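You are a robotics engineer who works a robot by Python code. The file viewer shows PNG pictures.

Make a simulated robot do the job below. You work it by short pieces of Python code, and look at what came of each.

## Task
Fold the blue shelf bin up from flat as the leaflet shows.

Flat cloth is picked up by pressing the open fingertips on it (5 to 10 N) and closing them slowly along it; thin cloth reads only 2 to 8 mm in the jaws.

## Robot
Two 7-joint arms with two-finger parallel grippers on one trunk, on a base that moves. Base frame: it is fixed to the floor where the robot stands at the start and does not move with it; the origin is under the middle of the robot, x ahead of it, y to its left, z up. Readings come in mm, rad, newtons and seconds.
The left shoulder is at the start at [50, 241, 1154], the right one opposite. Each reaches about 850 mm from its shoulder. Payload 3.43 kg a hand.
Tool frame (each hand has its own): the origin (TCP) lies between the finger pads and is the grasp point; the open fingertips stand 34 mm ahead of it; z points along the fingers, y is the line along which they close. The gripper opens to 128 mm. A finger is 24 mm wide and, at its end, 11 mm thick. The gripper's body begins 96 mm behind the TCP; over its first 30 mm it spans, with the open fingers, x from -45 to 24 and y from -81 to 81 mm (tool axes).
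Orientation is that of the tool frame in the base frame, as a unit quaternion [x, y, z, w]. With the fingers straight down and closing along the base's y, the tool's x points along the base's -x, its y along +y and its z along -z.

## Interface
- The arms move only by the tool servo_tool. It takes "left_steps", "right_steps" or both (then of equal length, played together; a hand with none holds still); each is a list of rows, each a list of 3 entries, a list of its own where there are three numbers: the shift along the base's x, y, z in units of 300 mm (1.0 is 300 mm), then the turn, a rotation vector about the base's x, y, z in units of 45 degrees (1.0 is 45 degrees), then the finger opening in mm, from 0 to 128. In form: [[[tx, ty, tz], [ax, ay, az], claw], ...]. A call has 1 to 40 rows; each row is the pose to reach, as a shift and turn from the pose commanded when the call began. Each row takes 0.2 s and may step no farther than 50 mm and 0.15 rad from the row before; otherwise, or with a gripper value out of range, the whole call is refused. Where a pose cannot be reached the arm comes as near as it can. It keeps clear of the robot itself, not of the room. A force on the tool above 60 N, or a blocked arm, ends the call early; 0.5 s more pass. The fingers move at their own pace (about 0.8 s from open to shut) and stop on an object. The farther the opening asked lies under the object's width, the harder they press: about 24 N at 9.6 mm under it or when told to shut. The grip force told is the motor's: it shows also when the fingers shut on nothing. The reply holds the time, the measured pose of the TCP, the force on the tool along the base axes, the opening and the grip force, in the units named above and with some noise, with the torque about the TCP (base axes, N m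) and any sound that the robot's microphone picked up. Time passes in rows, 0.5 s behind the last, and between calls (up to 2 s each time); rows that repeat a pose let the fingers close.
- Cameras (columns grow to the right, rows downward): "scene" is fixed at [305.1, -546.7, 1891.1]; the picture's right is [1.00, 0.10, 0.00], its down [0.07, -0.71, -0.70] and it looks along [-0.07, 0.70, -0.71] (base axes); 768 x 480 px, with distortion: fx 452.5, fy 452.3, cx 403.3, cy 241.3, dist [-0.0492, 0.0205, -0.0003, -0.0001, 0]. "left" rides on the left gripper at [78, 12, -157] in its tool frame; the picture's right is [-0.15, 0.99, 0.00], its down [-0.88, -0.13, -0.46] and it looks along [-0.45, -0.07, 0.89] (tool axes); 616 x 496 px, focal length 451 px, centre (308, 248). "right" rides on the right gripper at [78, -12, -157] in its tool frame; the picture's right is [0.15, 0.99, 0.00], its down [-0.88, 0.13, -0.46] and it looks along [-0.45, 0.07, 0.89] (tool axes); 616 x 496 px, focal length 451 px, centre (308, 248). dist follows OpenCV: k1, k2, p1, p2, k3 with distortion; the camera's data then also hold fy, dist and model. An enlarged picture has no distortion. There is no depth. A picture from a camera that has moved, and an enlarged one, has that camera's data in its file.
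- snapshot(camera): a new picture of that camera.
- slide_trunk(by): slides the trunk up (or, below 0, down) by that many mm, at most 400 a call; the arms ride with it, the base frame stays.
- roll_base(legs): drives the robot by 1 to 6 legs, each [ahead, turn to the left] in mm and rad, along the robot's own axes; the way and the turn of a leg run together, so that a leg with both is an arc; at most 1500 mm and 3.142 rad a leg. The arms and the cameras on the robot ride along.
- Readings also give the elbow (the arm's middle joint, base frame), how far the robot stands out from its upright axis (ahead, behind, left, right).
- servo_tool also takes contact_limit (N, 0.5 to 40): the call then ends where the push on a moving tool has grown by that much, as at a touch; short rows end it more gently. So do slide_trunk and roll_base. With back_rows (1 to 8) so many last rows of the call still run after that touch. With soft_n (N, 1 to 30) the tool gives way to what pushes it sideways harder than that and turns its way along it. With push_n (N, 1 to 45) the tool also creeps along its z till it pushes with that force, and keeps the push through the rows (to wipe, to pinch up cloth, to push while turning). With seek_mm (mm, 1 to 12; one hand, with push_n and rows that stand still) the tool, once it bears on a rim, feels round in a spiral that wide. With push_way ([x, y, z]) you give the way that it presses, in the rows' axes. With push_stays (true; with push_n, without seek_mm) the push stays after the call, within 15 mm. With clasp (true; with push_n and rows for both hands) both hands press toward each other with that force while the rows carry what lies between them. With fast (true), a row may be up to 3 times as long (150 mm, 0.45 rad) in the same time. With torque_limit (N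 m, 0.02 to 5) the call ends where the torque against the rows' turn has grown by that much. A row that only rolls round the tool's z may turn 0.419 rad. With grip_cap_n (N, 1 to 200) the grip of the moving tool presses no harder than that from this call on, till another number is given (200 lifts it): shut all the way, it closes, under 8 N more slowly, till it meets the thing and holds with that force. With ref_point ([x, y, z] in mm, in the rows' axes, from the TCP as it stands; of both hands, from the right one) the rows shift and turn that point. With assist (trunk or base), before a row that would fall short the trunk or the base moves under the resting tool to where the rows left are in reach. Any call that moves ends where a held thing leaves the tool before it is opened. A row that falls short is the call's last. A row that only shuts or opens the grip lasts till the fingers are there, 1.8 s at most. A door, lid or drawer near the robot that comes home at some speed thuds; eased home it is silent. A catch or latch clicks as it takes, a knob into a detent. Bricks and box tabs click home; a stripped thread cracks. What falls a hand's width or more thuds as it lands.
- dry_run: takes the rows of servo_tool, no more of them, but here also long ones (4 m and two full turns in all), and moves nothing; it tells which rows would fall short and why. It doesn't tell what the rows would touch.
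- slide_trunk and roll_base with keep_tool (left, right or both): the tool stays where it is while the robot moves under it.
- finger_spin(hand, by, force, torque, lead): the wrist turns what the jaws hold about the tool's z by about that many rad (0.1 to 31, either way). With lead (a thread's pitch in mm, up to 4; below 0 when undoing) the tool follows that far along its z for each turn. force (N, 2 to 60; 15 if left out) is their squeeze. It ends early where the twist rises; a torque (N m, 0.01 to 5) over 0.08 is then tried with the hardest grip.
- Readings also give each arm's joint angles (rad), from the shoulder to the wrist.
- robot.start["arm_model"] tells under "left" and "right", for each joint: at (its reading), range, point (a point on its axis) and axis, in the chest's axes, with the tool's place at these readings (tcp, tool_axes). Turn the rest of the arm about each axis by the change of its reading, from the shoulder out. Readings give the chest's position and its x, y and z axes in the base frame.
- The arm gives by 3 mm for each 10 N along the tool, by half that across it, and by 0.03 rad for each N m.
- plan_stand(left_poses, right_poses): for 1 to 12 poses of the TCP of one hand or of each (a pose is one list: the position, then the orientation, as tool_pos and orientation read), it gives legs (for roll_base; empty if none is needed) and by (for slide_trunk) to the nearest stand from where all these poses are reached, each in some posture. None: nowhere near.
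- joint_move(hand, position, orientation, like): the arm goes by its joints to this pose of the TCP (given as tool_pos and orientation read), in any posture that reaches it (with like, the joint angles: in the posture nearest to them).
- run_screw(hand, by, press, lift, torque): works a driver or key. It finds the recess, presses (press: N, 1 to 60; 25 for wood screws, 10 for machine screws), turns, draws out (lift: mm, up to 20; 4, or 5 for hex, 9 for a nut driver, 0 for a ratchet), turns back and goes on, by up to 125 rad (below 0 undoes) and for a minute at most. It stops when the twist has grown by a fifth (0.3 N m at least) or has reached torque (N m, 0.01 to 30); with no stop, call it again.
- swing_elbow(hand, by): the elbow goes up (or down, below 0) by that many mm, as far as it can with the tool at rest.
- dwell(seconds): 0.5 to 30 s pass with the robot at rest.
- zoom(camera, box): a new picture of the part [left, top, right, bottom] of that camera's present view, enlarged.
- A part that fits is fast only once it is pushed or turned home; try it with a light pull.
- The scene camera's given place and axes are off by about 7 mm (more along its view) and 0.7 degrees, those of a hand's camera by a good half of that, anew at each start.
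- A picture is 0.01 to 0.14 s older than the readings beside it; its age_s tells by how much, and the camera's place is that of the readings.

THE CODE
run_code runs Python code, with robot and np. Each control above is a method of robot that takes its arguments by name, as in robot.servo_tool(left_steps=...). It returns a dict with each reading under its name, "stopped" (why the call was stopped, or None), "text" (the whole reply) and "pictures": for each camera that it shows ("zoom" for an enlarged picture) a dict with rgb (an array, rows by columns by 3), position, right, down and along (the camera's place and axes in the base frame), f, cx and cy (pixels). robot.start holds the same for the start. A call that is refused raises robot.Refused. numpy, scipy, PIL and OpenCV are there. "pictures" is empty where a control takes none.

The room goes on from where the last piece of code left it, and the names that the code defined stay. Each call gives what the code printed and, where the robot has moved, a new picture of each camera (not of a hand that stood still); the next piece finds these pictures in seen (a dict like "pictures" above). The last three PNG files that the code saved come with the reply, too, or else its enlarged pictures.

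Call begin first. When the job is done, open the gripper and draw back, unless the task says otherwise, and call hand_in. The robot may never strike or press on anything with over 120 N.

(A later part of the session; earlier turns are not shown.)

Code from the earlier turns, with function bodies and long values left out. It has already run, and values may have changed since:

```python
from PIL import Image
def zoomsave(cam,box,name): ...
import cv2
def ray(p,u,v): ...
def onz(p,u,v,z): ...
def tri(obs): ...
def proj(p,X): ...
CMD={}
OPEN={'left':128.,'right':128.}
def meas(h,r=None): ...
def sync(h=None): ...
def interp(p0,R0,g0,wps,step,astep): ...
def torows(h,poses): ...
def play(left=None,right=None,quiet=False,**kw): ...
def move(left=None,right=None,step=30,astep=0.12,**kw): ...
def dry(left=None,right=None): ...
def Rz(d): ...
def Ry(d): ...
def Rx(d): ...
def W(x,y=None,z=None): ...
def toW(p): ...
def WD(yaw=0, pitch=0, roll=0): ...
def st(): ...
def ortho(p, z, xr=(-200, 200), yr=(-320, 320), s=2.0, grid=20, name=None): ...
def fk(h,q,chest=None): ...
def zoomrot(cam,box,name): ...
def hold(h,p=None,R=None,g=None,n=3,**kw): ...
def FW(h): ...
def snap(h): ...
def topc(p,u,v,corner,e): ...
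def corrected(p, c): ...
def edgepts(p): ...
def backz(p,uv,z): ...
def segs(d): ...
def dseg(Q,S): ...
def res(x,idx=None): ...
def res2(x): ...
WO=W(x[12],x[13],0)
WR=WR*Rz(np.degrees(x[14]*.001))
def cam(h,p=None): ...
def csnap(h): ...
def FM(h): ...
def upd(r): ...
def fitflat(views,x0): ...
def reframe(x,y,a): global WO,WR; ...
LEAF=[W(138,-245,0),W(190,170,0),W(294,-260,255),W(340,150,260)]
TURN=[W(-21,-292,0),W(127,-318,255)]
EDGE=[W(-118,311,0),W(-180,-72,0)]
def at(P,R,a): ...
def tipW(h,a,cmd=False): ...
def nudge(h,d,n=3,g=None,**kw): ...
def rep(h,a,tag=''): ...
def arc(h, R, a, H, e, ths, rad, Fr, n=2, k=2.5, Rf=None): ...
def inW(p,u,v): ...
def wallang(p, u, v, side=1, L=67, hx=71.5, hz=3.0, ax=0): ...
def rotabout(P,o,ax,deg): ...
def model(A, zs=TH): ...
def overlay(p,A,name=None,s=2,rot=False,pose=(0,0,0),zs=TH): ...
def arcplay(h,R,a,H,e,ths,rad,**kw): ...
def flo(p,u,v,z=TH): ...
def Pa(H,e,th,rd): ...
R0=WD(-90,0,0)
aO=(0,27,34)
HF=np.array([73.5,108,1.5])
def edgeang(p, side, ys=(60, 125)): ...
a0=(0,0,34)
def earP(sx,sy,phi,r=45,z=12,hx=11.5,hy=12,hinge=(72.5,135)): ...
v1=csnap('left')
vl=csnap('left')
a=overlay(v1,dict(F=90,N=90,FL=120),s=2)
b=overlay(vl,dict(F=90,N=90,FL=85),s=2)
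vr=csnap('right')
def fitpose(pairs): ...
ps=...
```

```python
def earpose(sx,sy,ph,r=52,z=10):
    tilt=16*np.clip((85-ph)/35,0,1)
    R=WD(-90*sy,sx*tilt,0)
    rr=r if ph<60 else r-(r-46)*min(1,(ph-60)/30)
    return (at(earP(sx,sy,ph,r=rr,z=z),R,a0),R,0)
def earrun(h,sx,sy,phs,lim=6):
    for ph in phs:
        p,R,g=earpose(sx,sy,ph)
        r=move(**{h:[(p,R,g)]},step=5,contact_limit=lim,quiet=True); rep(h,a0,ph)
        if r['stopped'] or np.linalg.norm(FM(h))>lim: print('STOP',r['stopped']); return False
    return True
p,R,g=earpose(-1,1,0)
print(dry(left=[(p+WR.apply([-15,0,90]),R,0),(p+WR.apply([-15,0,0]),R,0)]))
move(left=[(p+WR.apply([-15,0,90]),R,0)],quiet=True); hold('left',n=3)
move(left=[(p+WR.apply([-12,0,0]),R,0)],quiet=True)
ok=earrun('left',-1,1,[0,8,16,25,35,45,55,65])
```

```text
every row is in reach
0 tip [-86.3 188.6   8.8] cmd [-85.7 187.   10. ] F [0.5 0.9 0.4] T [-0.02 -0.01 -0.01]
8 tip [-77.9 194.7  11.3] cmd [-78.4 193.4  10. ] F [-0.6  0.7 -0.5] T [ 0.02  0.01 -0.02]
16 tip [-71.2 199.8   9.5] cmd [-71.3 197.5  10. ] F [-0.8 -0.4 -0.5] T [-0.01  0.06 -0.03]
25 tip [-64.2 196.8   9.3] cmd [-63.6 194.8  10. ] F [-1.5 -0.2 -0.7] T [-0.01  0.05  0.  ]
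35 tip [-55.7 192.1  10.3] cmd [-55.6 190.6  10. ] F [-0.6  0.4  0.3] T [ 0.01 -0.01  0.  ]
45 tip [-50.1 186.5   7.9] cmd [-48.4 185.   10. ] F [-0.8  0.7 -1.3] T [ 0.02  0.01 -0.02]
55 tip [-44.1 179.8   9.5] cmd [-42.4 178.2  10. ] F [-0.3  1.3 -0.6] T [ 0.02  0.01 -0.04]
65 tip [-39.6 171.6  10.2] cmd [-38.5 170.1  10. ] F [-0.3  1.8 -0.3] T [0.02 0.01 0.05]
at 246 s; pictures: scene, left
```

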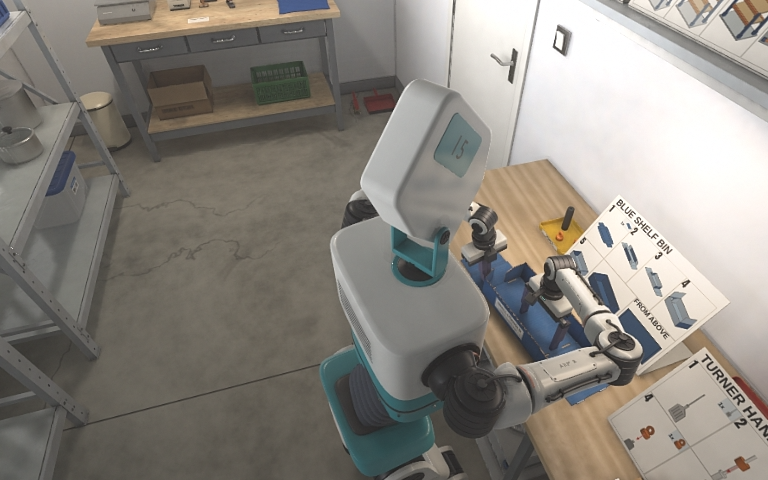

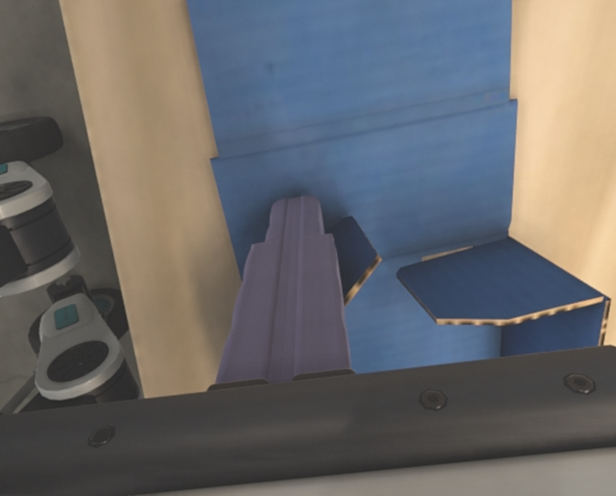

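```python
ok=earrun('left',-1,1,[78,90,102,112,120])
robot.dwell(seconds=1)
play(left=[earpose(-1,1,ph) for ph in (110,100,90,80,70,60)],quiet=True)
move(left=[(at((-25,200,40),R0,a0),WD(-90),0),(at((0,180,110),WD(-90),a0),WD(-90),128)],quiet=True); hold('left',n=4)
vl=csnap('left'); overlay(vl,dict(F=86,N=90,FL=90,NL=90),'a.png');
```

```text
78 tip [-36.7 160.6  10.3] cmd [-35.1 158.7  10. ] F [0.4 0.6 0. ] T [0.02 0.01 0.03]
90 tip [-27.  150.5   9.5] cmd [-26.5 148.7  10. ] F [0.2 0.1 0.1] T [0.03 0.01 0.05]
102 tip [-19.5 140.7   9.2] cmd [-17.6 139.1  10. ] F [-0.4  1.7  0.8] T [ 0.   -0.04  0.  ]
112 tip [-17.9 133.8   9.3] cmd [-17.7 131.3  10. ] F [-1.1  1.5 -0.4] T [-0.03 -0.01 -0.03]
120 tip [-21.3 126.7   8.8] cmd [-20.3 125.5  10. ] F [ 0.5  1.1 -0.4] T [ 0.    0.02 -0.01]
at 256 s; pictures: scene, left, a.png
```

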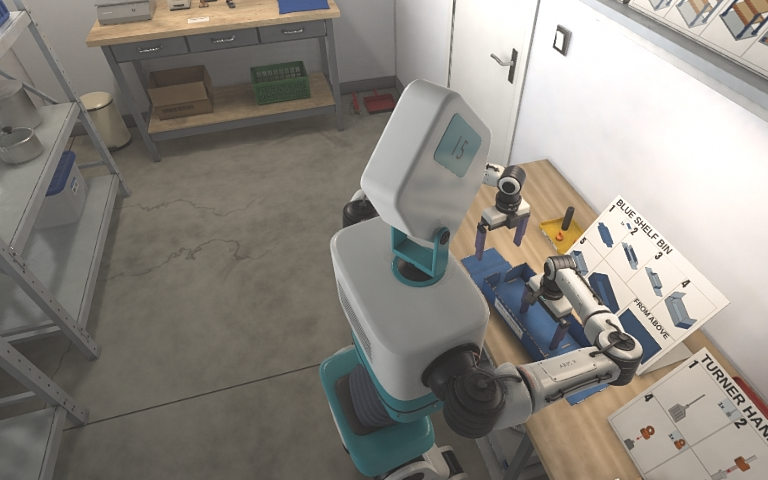

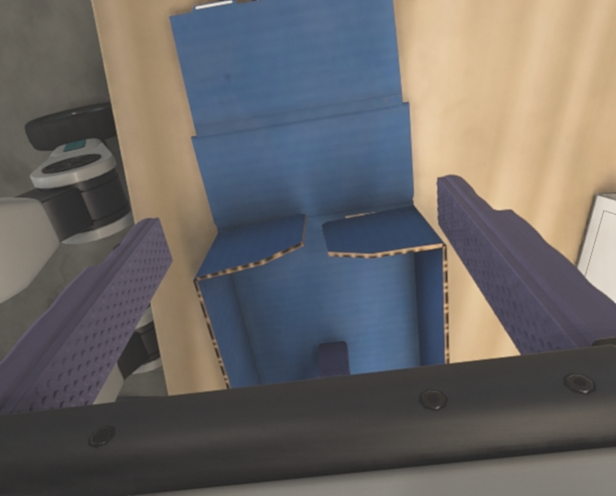

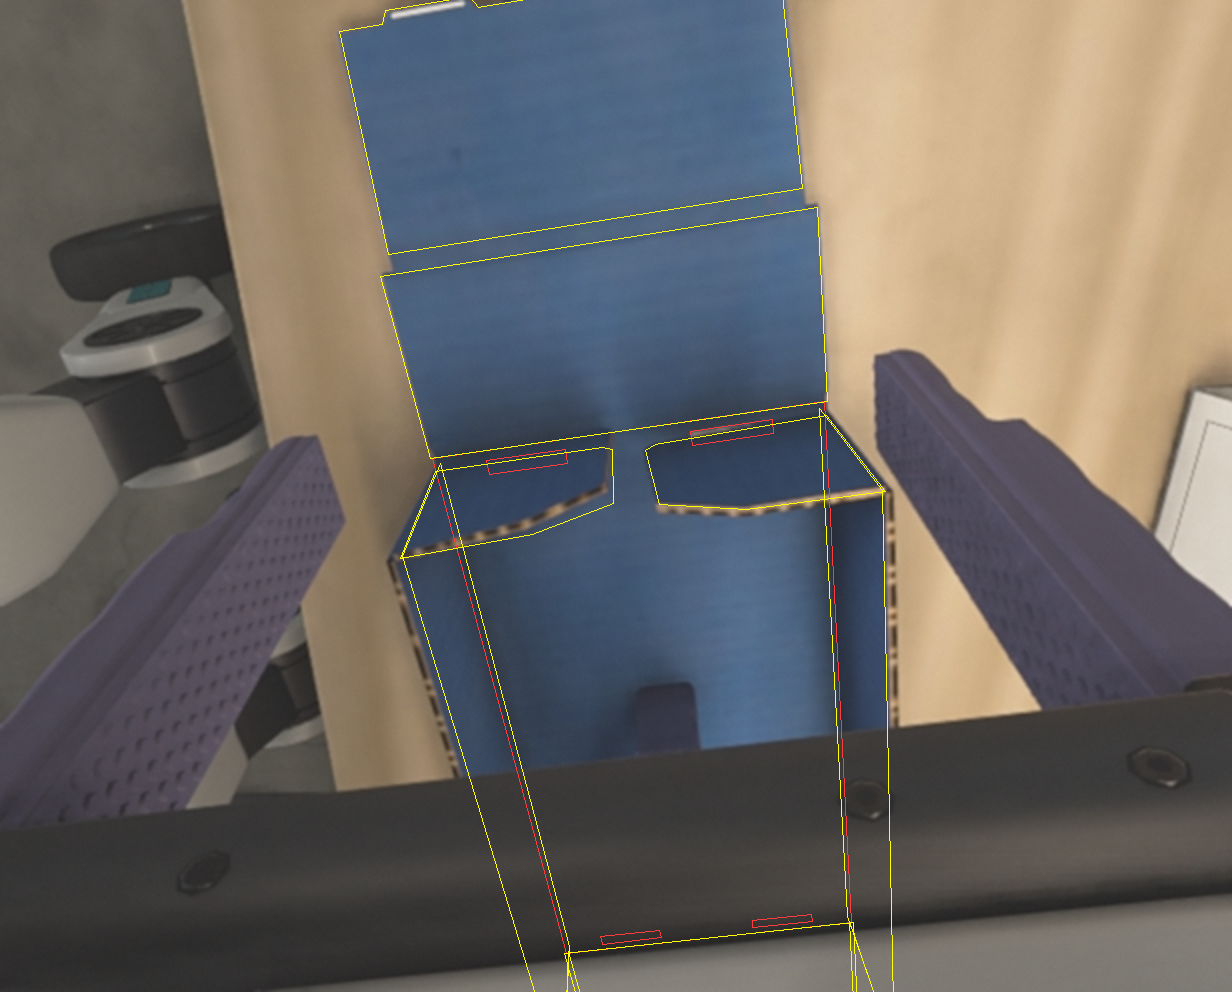

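```python
print([np.round(toW(t)) for t in TURN+LEAF+EDGE])
def release(h,dz=45):
    p,R=CMD[h]
    play(**{h:[(p+[0,0,z],R,OPEN[h]) for z in (3,6,10,15,22,32,dz,dz,dz)]},quiet=True); sync(h); 
def press(h,y,g=120,F=30):
    R=WD()
    move(**{h:[(W(0,y,125),R,g)]},quiet=True); hold(h,n=2)
    move(**{h:[(W(0,y,46),R,g)]},quiet=True)
    r=move(**{h:[(W(0,y,30),None,None)]},step=2,contact_limit=4,quiet=True)
    r=hold(h,n=8,push_n=F,push_stays=True); sync(h); rep(h,a0,'press')
release('right'); st()
move(right=[(W(0,-55,130),WD(),128),(W(-20,-150,170),WD(45),128),(W(0,-175,150),WD(90),128)],quiet=True); hold('right'); hold('left')
vl=csnap('left'); vr=csnap('right')
overlay(vr,dict(F=86,N=90,FL=90,NL=85),'a.png');overlay(vl,dict(F=86,N=90,FL=90,NL=85),'b.png');
```

```text
[array([  -7., -345.,    0.]), array([ 142., -368.,  255.]), array([ 151., -295.,    0.]), array([195., 121.,   0.]), array([ 308., -306.,  255.]), array([346., 104., 260.]), array([-115.,  256.,    0.]), array([-170., -128.,    0.])]
left W [ -0.1 182.6 142. ] cmd [ -0. 180. 144.] z [-0. -0. -1.] F [0.5 1.  1.4] T [-0.02 -0.02  0.01] open 127.9 0.0 elb [-202.  402.  376.]
right W [ -1.2 -51.9  64.3] cmd [ -1.2 -51.9  64.3] z [ 0.  0. -1.] F [-0.5 -0.1  0.4] T [0.01 0.02 0.03] open 127.9 0.0 elb [-109. -327.  354.]
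at 264 s; pictures: scene, right, a.png, b.png
```

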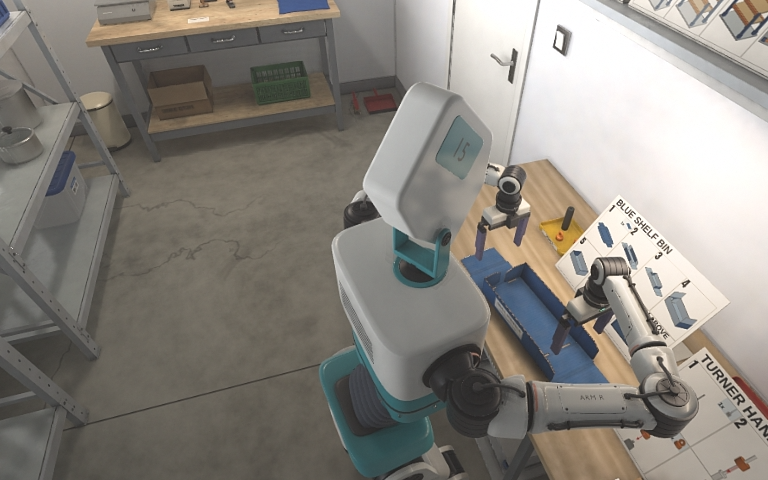

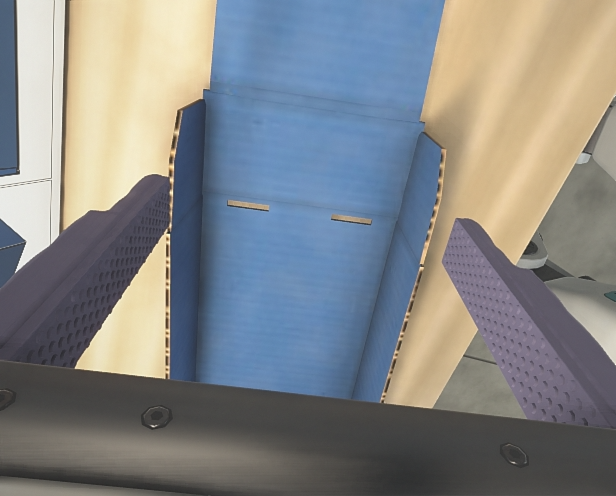

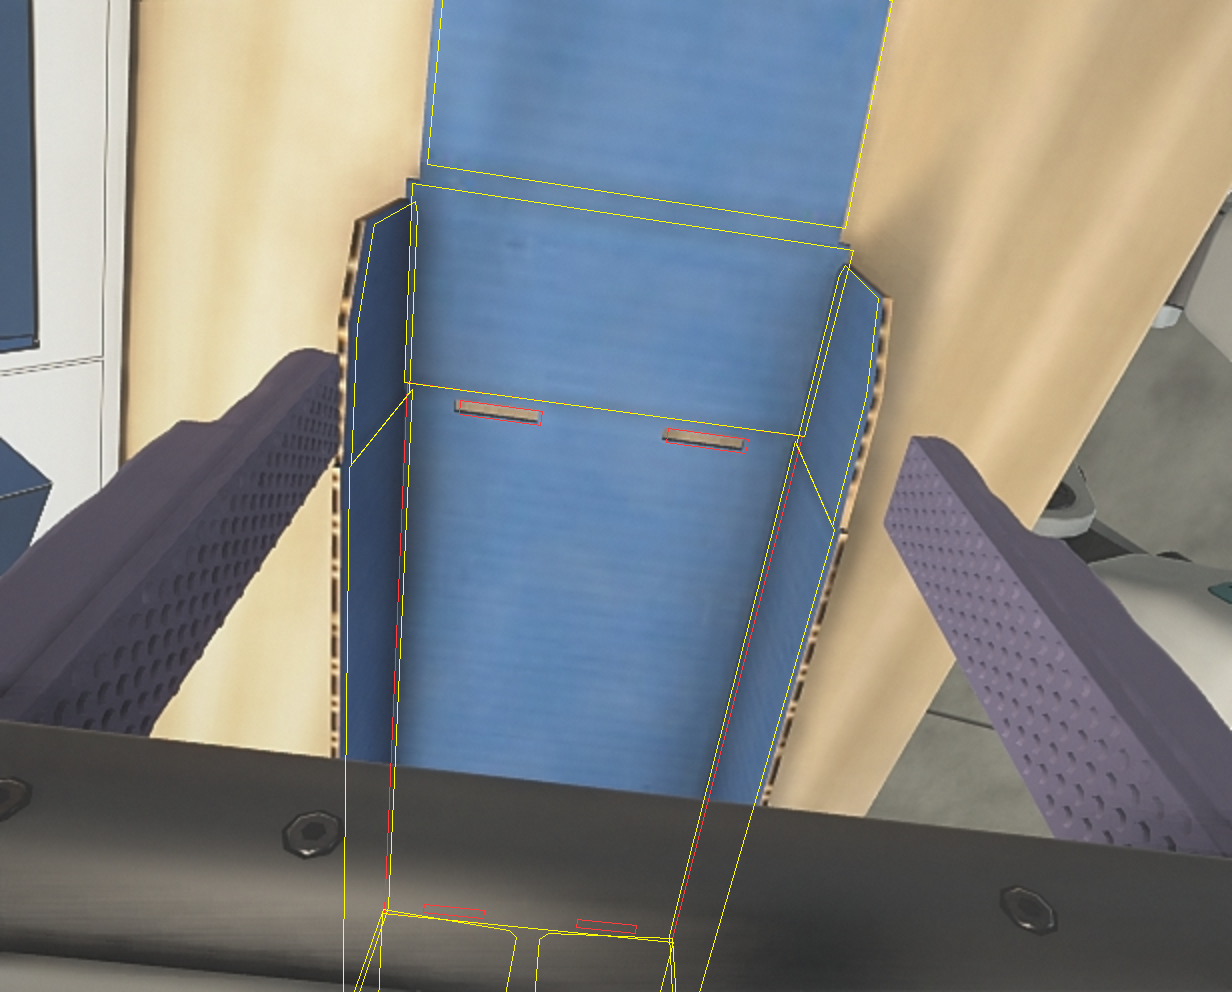

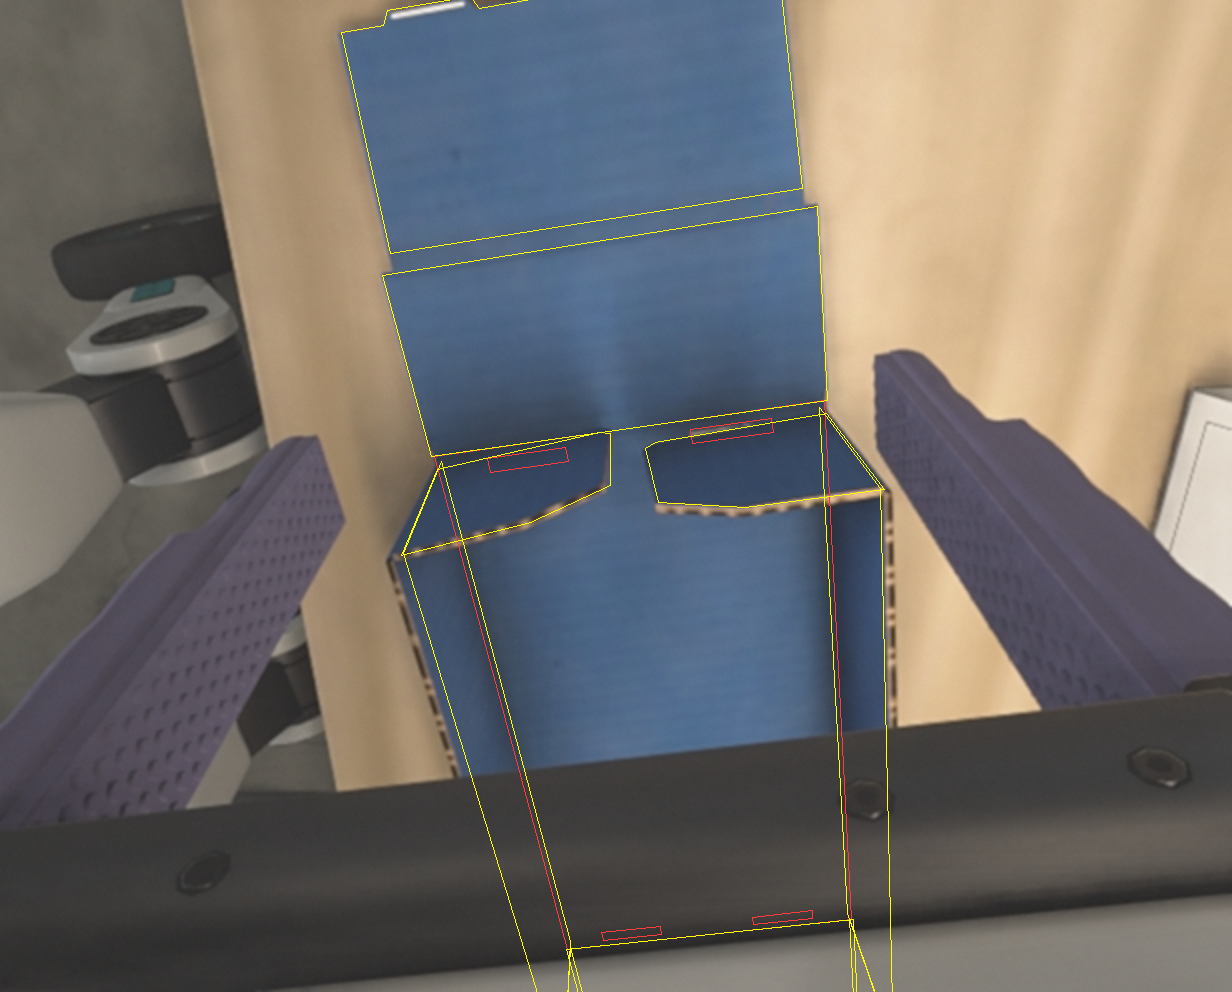

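```python
TILT=13
def earpose(sx,sy,ph,r=52,z=10):
    tilt=TILT*np.clip((85-ph)/35,0,1)
    R=WD(-90*sy,sx*tilt,0)
    rr=r if ph<60 else r-(r-46)*min(1,(ph-60)/30)
    return (at(earP(sx,sy,ph,r=rr,z=z),R,a0),R,0)
press('left',55,g=90,F=25)
p,R,g=earpose(1,-1,0)
print(dry(right=[(p+WR.apply([12,0,90]),R,0),(p+WR.apply([12,0,0]),R,0)]))
move(right=[(p+WR.apply([12,0,85]),R,0)],quiet=True); hold('right',n=3)
r=move(right=[(p+WR.apply([12,0,0]),R,0)],step=5,contact_limit=5,quiet=True); print(r['stopped'])
if not r['stopped']: ok=earrun('right',1,-1,[0,8,16,25,35,45,55,65,78,90,102,112,120])
```

```text
press tip [-0.1 56.7  3.4] cmd [-0.1 56.7  3.4] F [-4.1  3.  21. ] T [0.14 0.17 0.01]
every row is in reach
None
0 tip [  85.6 -186.6    8.1] cmd [  85.7 -187.    10. ] F [-0.6  0.1  0.1] T [ 0.   -0.04 -0.01]
8 tip [  77.9 -193.4    7.6] cmd [  78.4 -193.4   10. ] F [ 0.3  0.7 -0.5] T [-0.01 -0.03 -0.01]
16 tip [  71.2 -195.8    9. ] cmd [  71.3 -197.5   10. ] F [-0.2  0.1 -1.1] T [ 0.03 -0.05 -0.02]
25 tip [  64.2 -194.2    8.7] cmd [  63.6 -194.8   10. ] F [ 1.7  0.6 -0.7] T [-0.01 -0.05 -0.03]
35 tip [  55.7 -190.     9.4] cmd [  55.6 -190.6   10. ] F [ 0.9 -0.4  0.1] T [-0.01 -0.01 -0.01]
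45 tip [  49.2 -184.9    9.4] cmd [  48.4 -185.    10. ] F [ 0.7 -0.3 -0.2] T [-0.02 -0.03  0.  ]
55 tip [  42.3 -179.1    9.4] cmd [  42.4 -178.2   10. ] F [ 0.6 -0.2 -0.4] T [ 0.05 -0.02 -0.01]
65 tip [  37.6 -171.2    8.6] cmd [  38.5 -170.1   10. ] F [ 0.6 -0.6 -0.9] T [ 0.01 -0.02  0.01]
78 tip [  34.1 -157.1    8.6] cmd [  35.1 -158.7   10. ] F [-0.  -1.4  1.6] T [ 0.   -0.04  0.03]
90 tip [  26.9 -149.8    8.8] cmd [  26.5 -148.7   10. ] F [ 0.6 -1.6 -1.3] T [ 0.05  0.01 -0.02]
102 tip [  18.7 -138.8    8.8] cmd [  17.6 -139.1   10. ] F [ 0.1 -1.2 -0.3] T [ 0.02 -0.02 -0.01]
112 tip [  17.1 -131.8    7. ] cmd [  17.7 -131.3   10. ] F [ 0.6 -1.7  0.7] T [ 0.02  0.02 -0.04]
120 tip [  19.2 -125.7    9.7] cmd [  20.3 -125.5   10. ] F [-0.6 -0.4  0.1] T [0.03 0.04 0.  ]
at 290 s; pictures: scene, right, left
```

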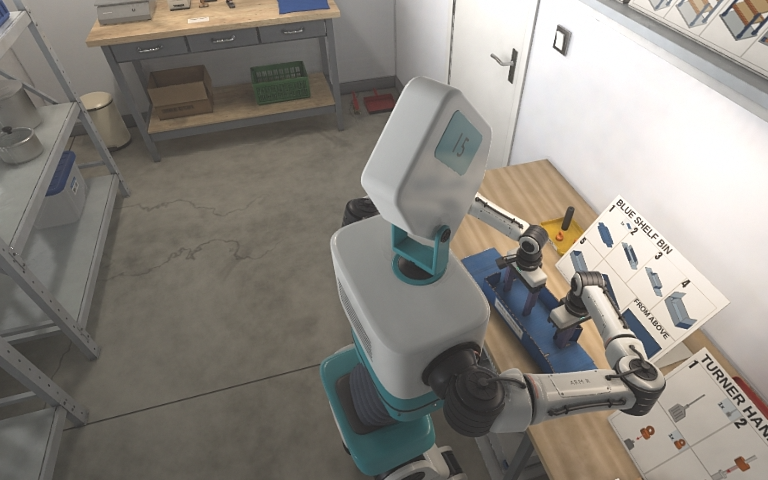

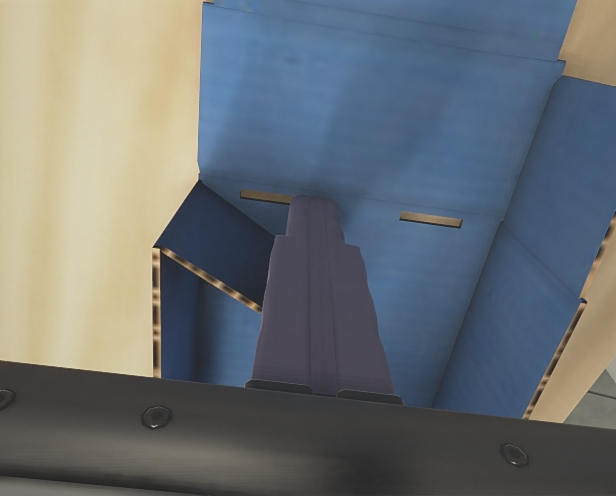

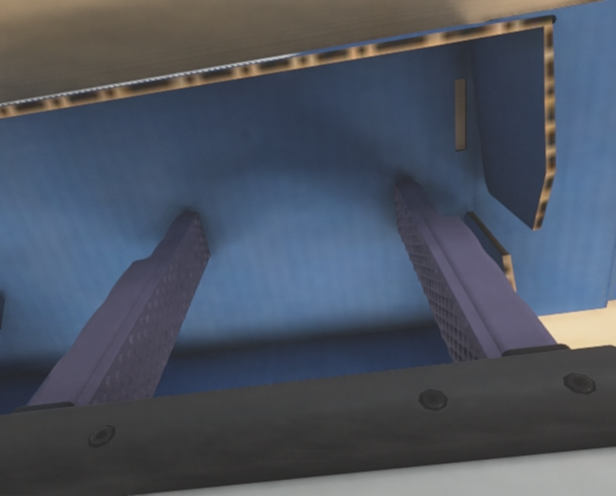

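```python
play(right=[earpose(1,-1,ph) for ph in (110,100,90,80,70,60)],quiet=True)
p,R,g=earpose(-1,-1,0)
w=[(at((25,-200,40),WD(90),a0),WD(90),0),(at((20,-195,90),WD(90),a0),WD(90),0),(p+WR.apply([-14,0,85]),R,0)]
print(dry(right=w+[(p+WR.apply([-12,0,0]),R,0)]))
move(right=w,quiet=True); hold('right',n=2)
r=move(right=[(p+WR.apply([-12,0,0]),R,0)],step=5,contact_limit=5,quiet=True); print(r['stopped'])
if not r['stopped']: ok=earrun('right',-1,-1,[0,8,16,25,35,45,55,65,78,90,102,112,120])
if ok:
    robot.dwell(seconds=1)
    play(right=[earpose(-1,-1,ph) for ph in (110,100,90,80,70,60)],quiet=True)
    move(right=[(at((-25,-200,40),WD(90),a0),WD(90),0),(at((0,-190,110),WD(90),a0),WD(90),128)],quiet=True); hold('right',n=4)
    vr=csnap('right'); overlay(vr,dict(F=86,N=90,FL=90,NL=85,FR=90,NR=90),'a.png');
```

```text
every row is in reach
None
0 tip [ -85.9 -187.2    8.4] cmd [ -85.7 -187.    10. ] F [ 0.6 -0.5  0.9] T [-0.03  0.02 -0.05]
8 tip [ -78.8 -194.1    8.4] cmd [ -78.4 -193.4   10. ] F [-0.7 -0.8  0.8] T [0.03 0.04 0.01]
16 tip [ -72.6 -196.5    8.8] cmd [ -71.3 -197.5   10. ] F [-1.8  0.6  0.7] T [0.03 0.04 0.03]
25 tip [ -63.7 -194.5    9.1] cmd [ -63.6 -194.8   10. ] F [-0.6 -0.6 -0.9] T [-0.05  0.03  0.  ]
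35 tip [ -56.9 -191.     8.4] cmd [ -55.6 -190.6   10. ] F [-0.4 -1.4  0.9] T [-0.06  0.04 -0.01]
45 tip [ -48.6 -184.2    8.8] cmd [ -48.4 -185.    10. ] F [-0.8 -2.1  0.5] T [-0.03  0.02 -0.01]
55 tip [ -43.3 -176.8    8.4] cmd [ -42.4 -178.2   10. ] F [-0.7 -2.3  0.5] T [0.02 0.01 0.  ]
65 tip [ -36.8 -169.7    9.6] cmd [ -38.5 -170.1   10. ] F [-0.7 -0.5  0.8] T [ 0.02 -0.01  0.01]
78 tip [ -35.6 -159.1    9.2] cmd [ -35.1 -158.7   10. ] F [-0.4 -0.2  0.3] T [ 0.04 -0.    0.01]
90 tip [ -26.8 -149.6    8.9] cmd [ -26.5 -148.7   10. ] F [-0.1 -1.2  0.8] T [0.04 0.   0.03]
102 tip [ -19.1 -139.2    9.5] cmd [ -17.6 -139.1   10. ] F [ 0.3 -0.9  0. ] T [ 0.03 -0.01  0.02]
112 tip [ -19.  -131.1    8.3] cmd [ -17.7 -131.3   10. ] F [ 0.6 -1.1 -0.3] T [0.02 0.01 0.05]
120 tip [ -21.9 -125.3    8.7] cmd [ -20.3 -125.5   10. ] F [ 0.4 -0.6  0.2] T [0.02 0.01 0.  ]
at 315 s; pictures: scene, right, a.png
```

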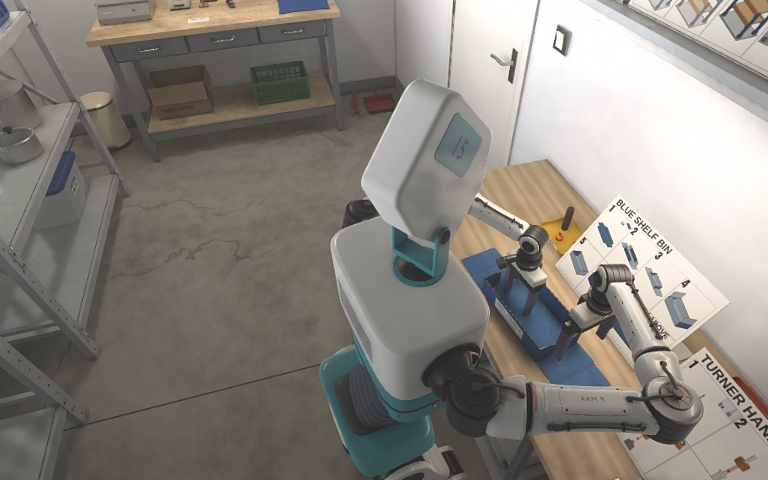

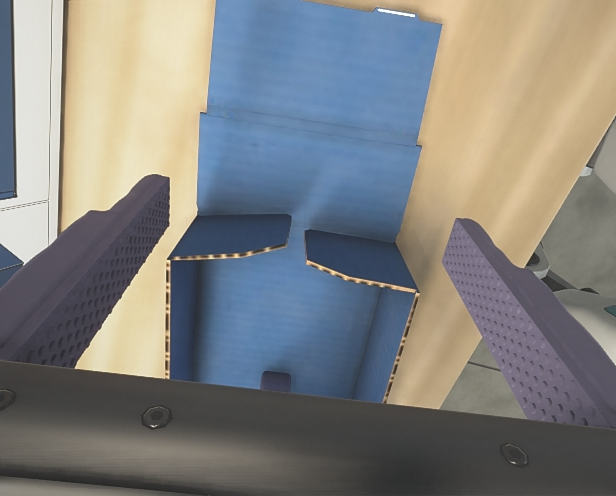

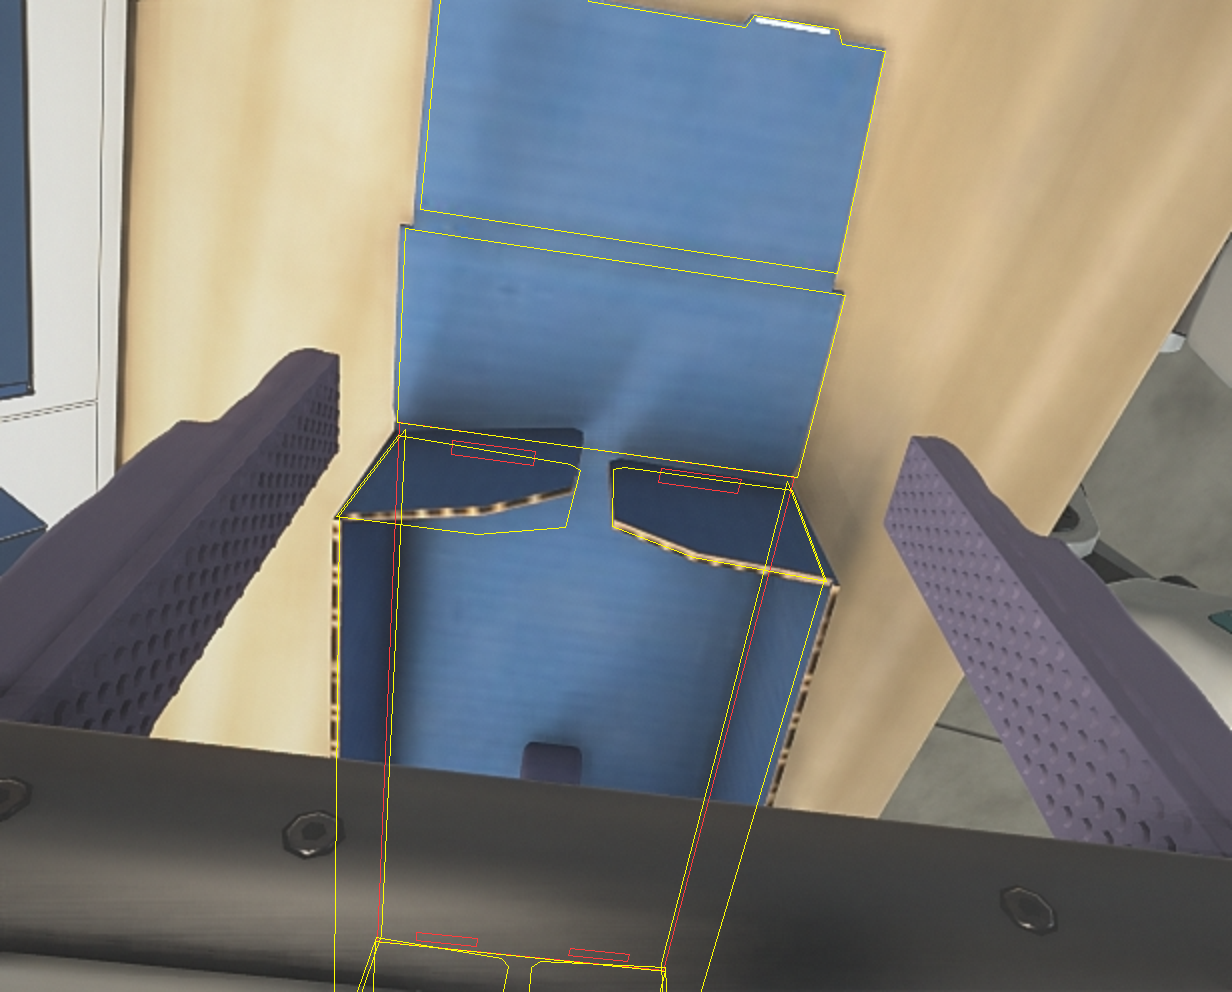

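```python
p,R,g=earpose(1,-1,60)
move(right=[(p+WR.apply([-8,-5,85]),WD(90),0)],quiet=True); hold('right',n=3)
r=move(right=[(p+WR.apply([-8,-5,2]),WD(90),0)],step=5,contact_limit=5,quiet=True); print(r['stopped'])
ok=earrun('right',1,-1,[85,102,112,120,128])
robot.dwell(seconds=1.5)
play(right=[earpose(1,-1,ph) for ph in (120,110,100,90,80,70,60)],quiet=True)
move(right=[(at((25,-200,40),WD(90),a0),WD(90),0),(at((0,-190,110),WD(90),a0),WD(90),128)],quiet=True); hold('right',n=4)
vr=csnap('right'); overlay(vr,dict(F=86,N=90,FL=90,NL=85,FR=90,NR=90),'a.png');
```

```text
None
85 tip [  30.7 -153.3    7.6] cmd [  29.8 -152.8   10. ] F [-0.5 -0.1 -0.4] T [-0.02  0.03 -0.03]
102 tip [  17.9 -139.1    8.1] cmd [  17.6 -139.1   10. ] F [ 0.4 -0.9 -0.5] T [-0.01  0.02 -0.02]
112 tip [  16.5 -130.6    9. ] cmd [  17.7 -131.3   10. ] F [-0.2 -1.4 -0.5] T [ 0.01  0.01 -0.05]
120 tip [  19.7 -125.8    9.5] cmd [  20.3 -125.5   10. ] F [ 0.3 -1.2 -0.4] T [ 0.03  0.03 -0.04]
128 tip [  22.9 -121.1    9.4] cmd [  23.7 -120.    10. ] F [-0.6 -1.2  0. ] T [ 0.01 -0.03 -0.01]
at 332 s; pictures: scene, a.png
```

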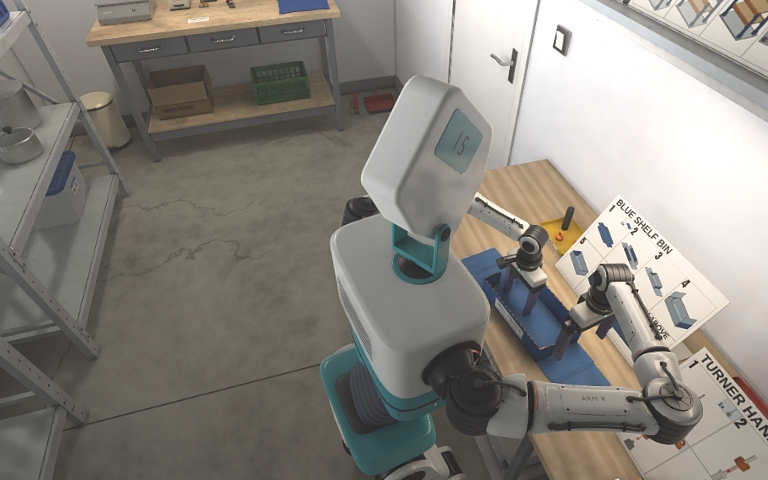

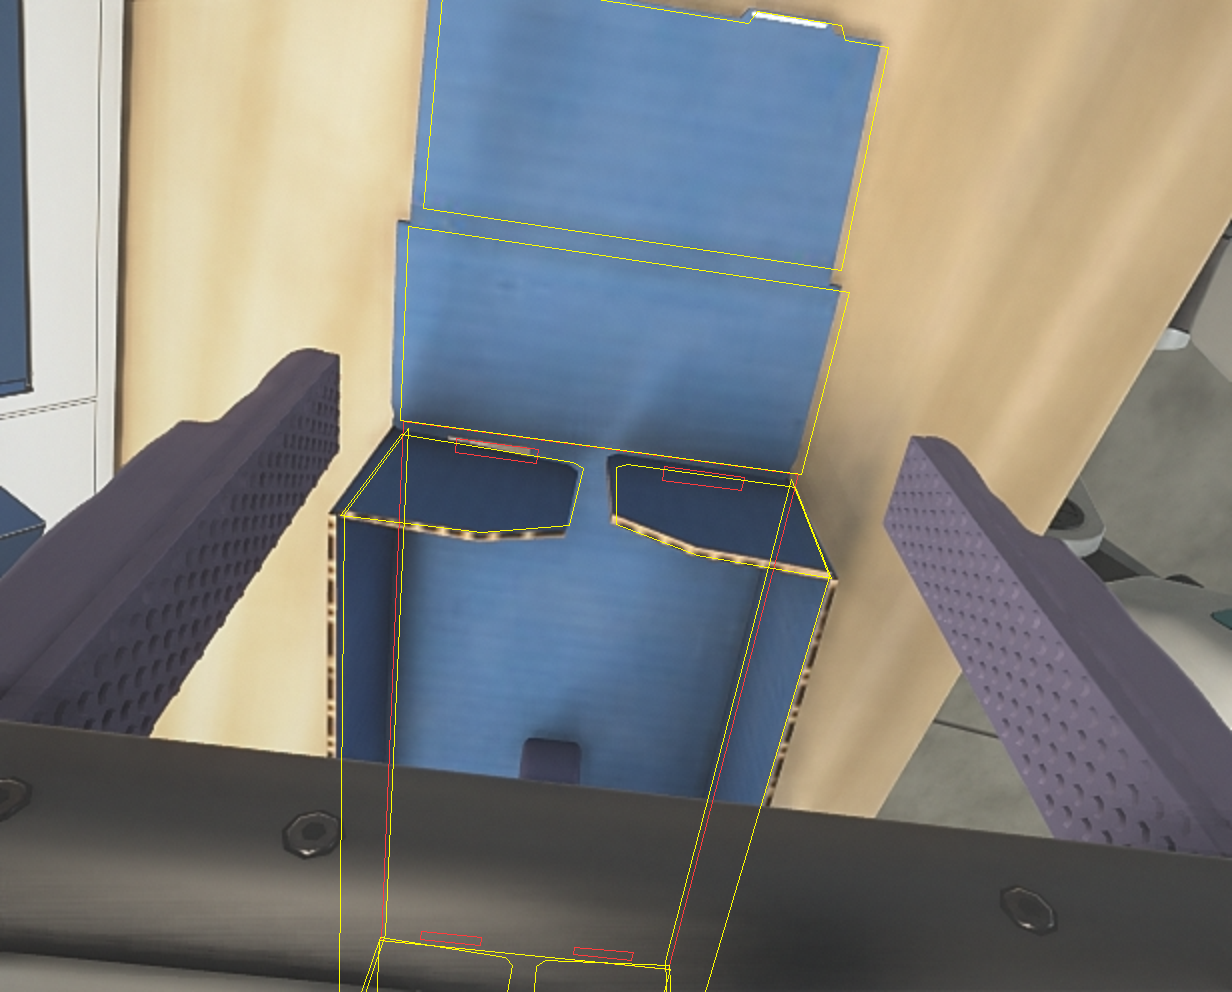

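```python
R9=WD(90); aF=(0,-20,34)   # yaw 90: tool y points toward the robot, far pad is tool -y
print(WR.inv().apply(R9.apply([0,1,0])))
move(right=[(at((92,-100,95),R9,aF),R9,40)],quiet=True); hold('right',n=3)
move(right=[(at((92,-100,52),R9,aF),R9,40)],quiet=True)
for x_ in (82,77,74.5):
    move(right=[(at((x_,-100,52),R9,aF),R9,40)],step=3,quiet=True); hold('right'); rep('right',aF)
move(right=[(at((92,-100,52),R9,aF),R9,40),(at((92,-100,100),R9,aF),R9,40)],quiet=True); hold('right')
vr=csnap('right'); overlay(vr,dict(F=90,N=90,FL=90,NL=85,FR=90,NR=90),'a.png');
G=56; RE=WD(0,0,6.5); aE=(0,-G/2,34)
w=[(at((-10,-230,120),WD(45),aE),WD(45),G),(at((0,-287,90),RE,aE),RE,G),(at((0,-287,12),RE,aE),RE,G)]
print(dry(right=w))
move(right=w[:2],quiet=True)
r=move(right=w[2:],step=5,contact_limit=4,quiet=True);print(r['stopped']); st()
```

```text
[-1.  0.  0.]
 tip [ 79.7 -99.2  51.7] cmd [  82. -100.   52.] F [-0.1  0.3  0.1] T [0.01 0.01 0.  ]
 tip [ 76.2 -99.5  49.3] cmd [  77. -100.   52.] F [0.3 0.4 0.5] T [-0.01 -0.01  0.  ]
 tip [ 72.5 -98.6  49.6] cmd [  74.5 -100.    52. ] F [ 0.3  0.  -0.2] T [ 0.02 -0.04  0.  ]
every row is in reach
None
left W [ 0.6 55.2 35.6] cmd [-0.2 56.8 37.4] z [ 0.  0. -1.] F [-2.   2.3 25.4] T [ 0.19  0.2  -0.03] open 89.7 0.0 elb [-148.  313.  318.]
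right W [   0.7 -263.    46.7] cmd [  -0. -263.   49.] z [ 0.    0.11 -0.99] F [-0.3  0.2 -0.5] T [-0.06 -0.04 -0.04] open 56.0 0.0 elb [-188. -506.  360.]
at 348 s; pictures: scene, right, a.png
```

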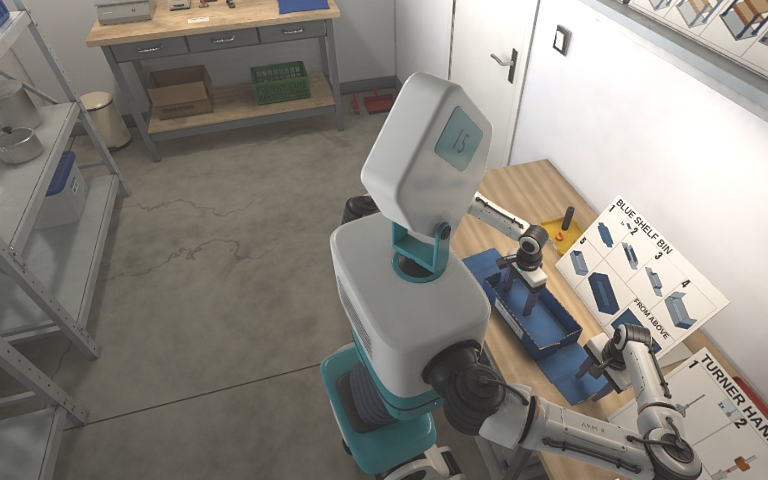

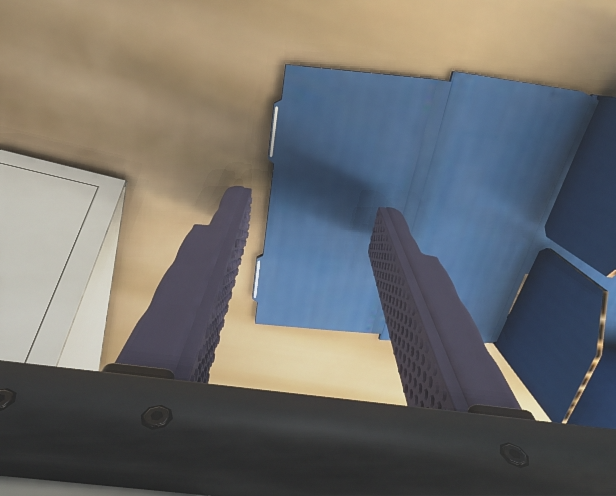

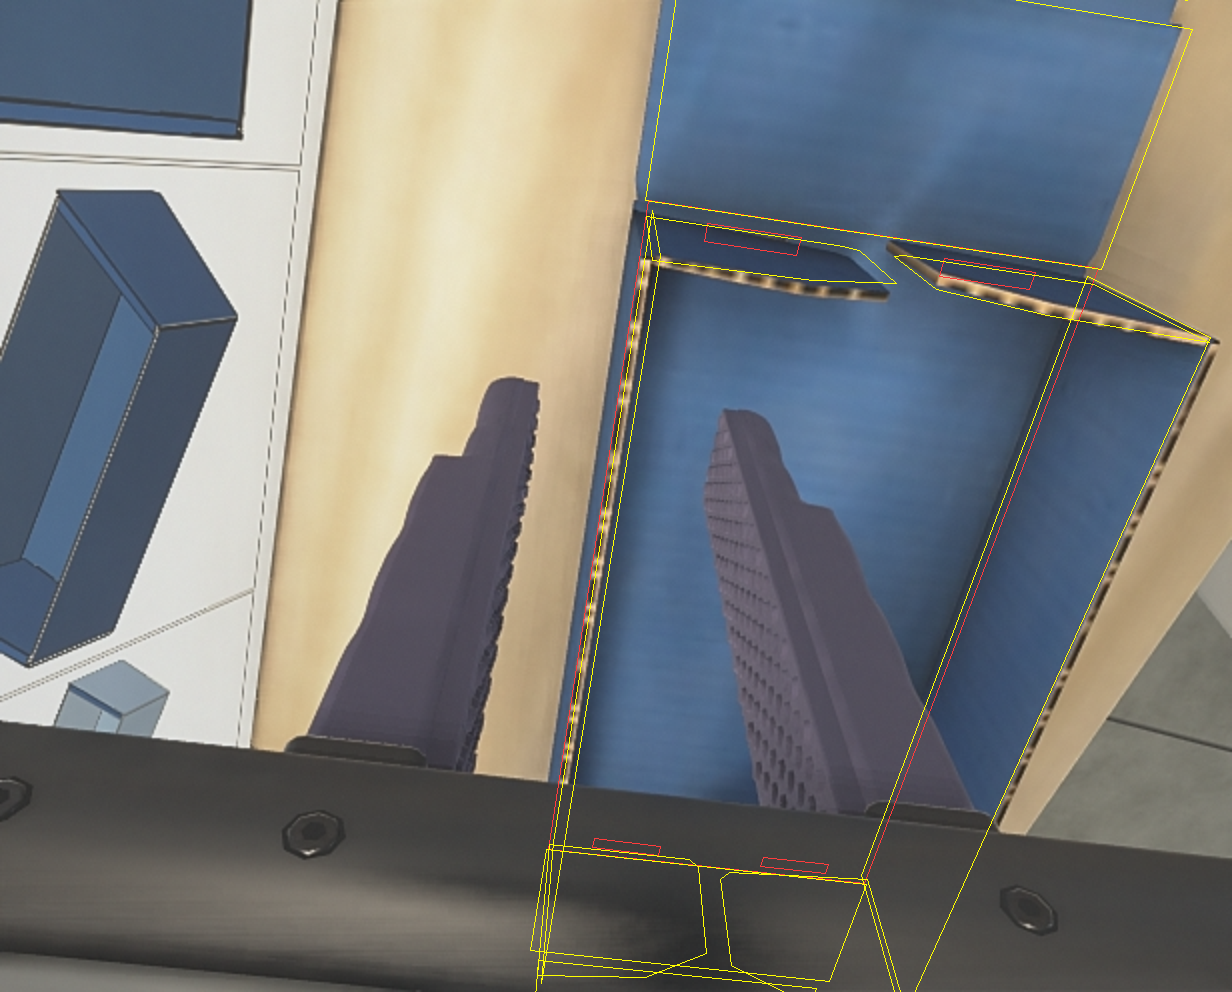

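```python
def edge_engage(h,R,a,P,dirv,Fr=6.5):
    dirv=np.array(dirv,float)
    r=move(**{h:[(at((P[0],P[1],-4),R,a),R,None)]},step=1.5,contact_limit=3,quiet=True); print(r['stopped']); rep(h,a)
    nudge(h,(0,0,-0.3))
    for i in range(18):
        nudge(h,dirv*1.0); 
        if -FM(h)@dirv>1.5: rep(h,a,i)
        if -FM(h)@dirv>Fr: break
edge_engage('right',RE,aE,(0,-284),(0,1,0),7)
c0=tipW('right',aE,True); H=np.array([c0[0],-210,0.5]); rad=H[1]-c0[1]; print(c0,rad)
rad=arc('right',RE,aE,H,(0,-1,0),[2,4,7,10,14,18,23,28],rad,6.5)
```

```text
stopped in row 9 (right hand): the force on the tool changed by as much as was asked; the commanded pose now lies on the row's line, as far along as the tool got
 tip [  -0.1 -283.4    0.9] cmd [  -0.1 -283.4    0.9] F [ 0.1 -0.2  0.7] T [-0.09  0.06  0.01]
4 tip [  -0.3 -281.8    0.7] cmd [  -0.1 -278.4    0.6] F [-1.7 -1.8  3.4] T [-0.14  0.05 -0.02]
6 tip [  -0.5 -279.1   -0.7] cmd [  -0.1 -276.4    0.6] F [-0.7 -2.3  2.6] T [-0.21  0.01 -0.02]
7 tip [  -1.5 -279.2    1. ] cmd [  -0.1 -275.4    0.6] F [-0.4 -3.8  1.2] T [-0.2   0.   -0.01]
8 tip [  -1.4 -279.     1. ] cmd [  -0.1 -274.4    0.6] F [-1.4 -5.6  1.4] T [-0.21  0.03 -0.03]
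9 tip [   0.3 -278.     0.1] cmd [  -0.1 -273.4    0.6] F [-1.8 -6.6 -0.1] T [-0.24  0.01 -0.02]
10 tip [   0.4 -277.8    0. ] cmd [  -0.1 -272.4    0.6] F [-0.5 -7.6 -0.2] T [-0.26  0.05  0.  ]
[  -0.051 -272.373    0.552] 62.37256370061141
th 2 cmdrad 62.4 meas th 2.4 rad 68.5 Fr 7.8 Ft -1.0 
th 4 cmdrad 62.7 meas th 2.9 rad 68.7 Fr 7.2 Ft -1.0 
th 7 cmdrad 62.9 meas th 5.8 rad 68.4 Fr 7.9 Ft -1.2 
th 10 cmdrad 63.2 meas th 9.0 rad 69.3 Fr 6.9 Ft -0.4 
th 14 cmdrad 63.3 meas th 12.4 rad 70.1 Fr 6.1 Ft -0.8 
th 18 cmdrad 63.2 meas th 16.3 rad 69.9 Fr 7.2 Ft -2.0 
th 23 cmdrad 63.4 meas th 20.9 rad 69.5 Fr 6.4 Ft -2.3 
th 28 cmdrad 63.3 meas th 26.0 rad 68.8 Fr 8.2 Ft -2.2
at 363 s; pictures: scene, right
```

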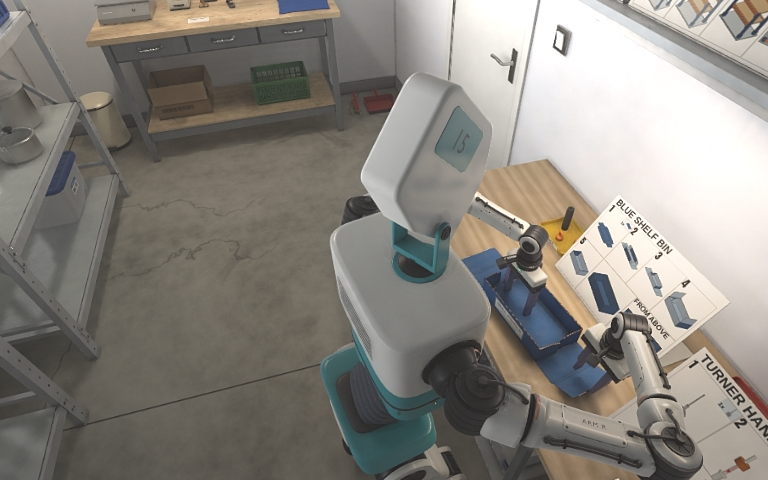

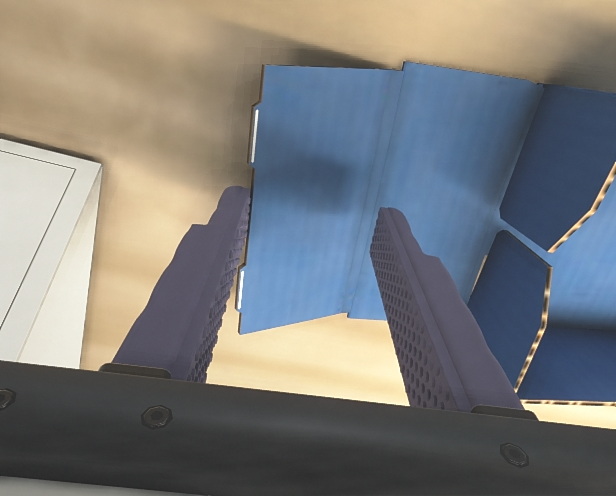

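```python
def endP(sy,al,de,r2,x=0.0,off=0.0):
    a=np.radians(al);b=np.radians(al+de)
    y=139+71*np.cos(a)+r2*np.cos(b)+off*np.sin(b); z=1.0+71*np.sin(a)+r2*np.sin(b)-off*np.cos(b)
    return np.array([x,sy*y,z])
def endrun(h,sy,R,a,seq,lim=12):
    for al,de,r2 in seq:
        r=move(**{h:[(at(endP(sy,al,de,r2),R,a),R,None)]*2},step=6,quiet=True); rep(h,a,(al,de,r2))
        if r['stopped'] or np.linalg.norm(FM(h))>lim: print('STOP',r['stopped']); return False
    return True
rad=arc('right',RE,aE,H,(0,-1,0),[34,40,46,52],rad,5.5)
endrun('right',-1,RE,aE,[(3,52,64.5),(7,52,65),(12,52,65),(18,52,65),(24,52,65),(30,52,65)])
```

```text
th 34 cmdrad 63.8 meas th 30.3 rad 69.9 Fr 6.7 Ft -1.8 
th 40 cmdrad 64.0 meas th 38.3 rad 66.8 Fr -0.3 Ft -0.6 
lost
(3, 52, 64.5) tip [  -0.4 -248.    56.8] cmd [  -0.  -246.9   57.6] F [-0.1  0.5  0.3] T [0.02 0.02 0.  ]
(7, 52, 65) tip [  -1.  -244.1   64.6] cmd [   0.  -242.9   65.4] F [-0.6  0.2 -0.4] T [ 0.02  0.01 -0.05]
(12, 52, 65) tip [   0.1 -238.8   75.9] cmd [  -0.  -236.9   74.2] F [0.  0.  0.1] T [ 0.   -0.01  0.02]
(18, 52, 65) tip [  -1.3 -231.3   83.8] cmd [  -0.  -228.8   84. ] F [ 0.1 -0.4  0. ] T [-0.04  0.03  0.  ]
(24, 52, 65) tip [  -0.2 -221.6   93.7] cmd [  -0.  -219.6   92.9] F [ 0.  -0.1 -0.6] T [0.01 0.02 0.04]
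(30, 52, 65) tip [  -1.2 -211.2  100. ] cmd [  -0.  -209.5  100.9] F [0.1 0.3 1.2] T [0.02 0.03 0.  ]
at 371 s; pictures: scene, right
```

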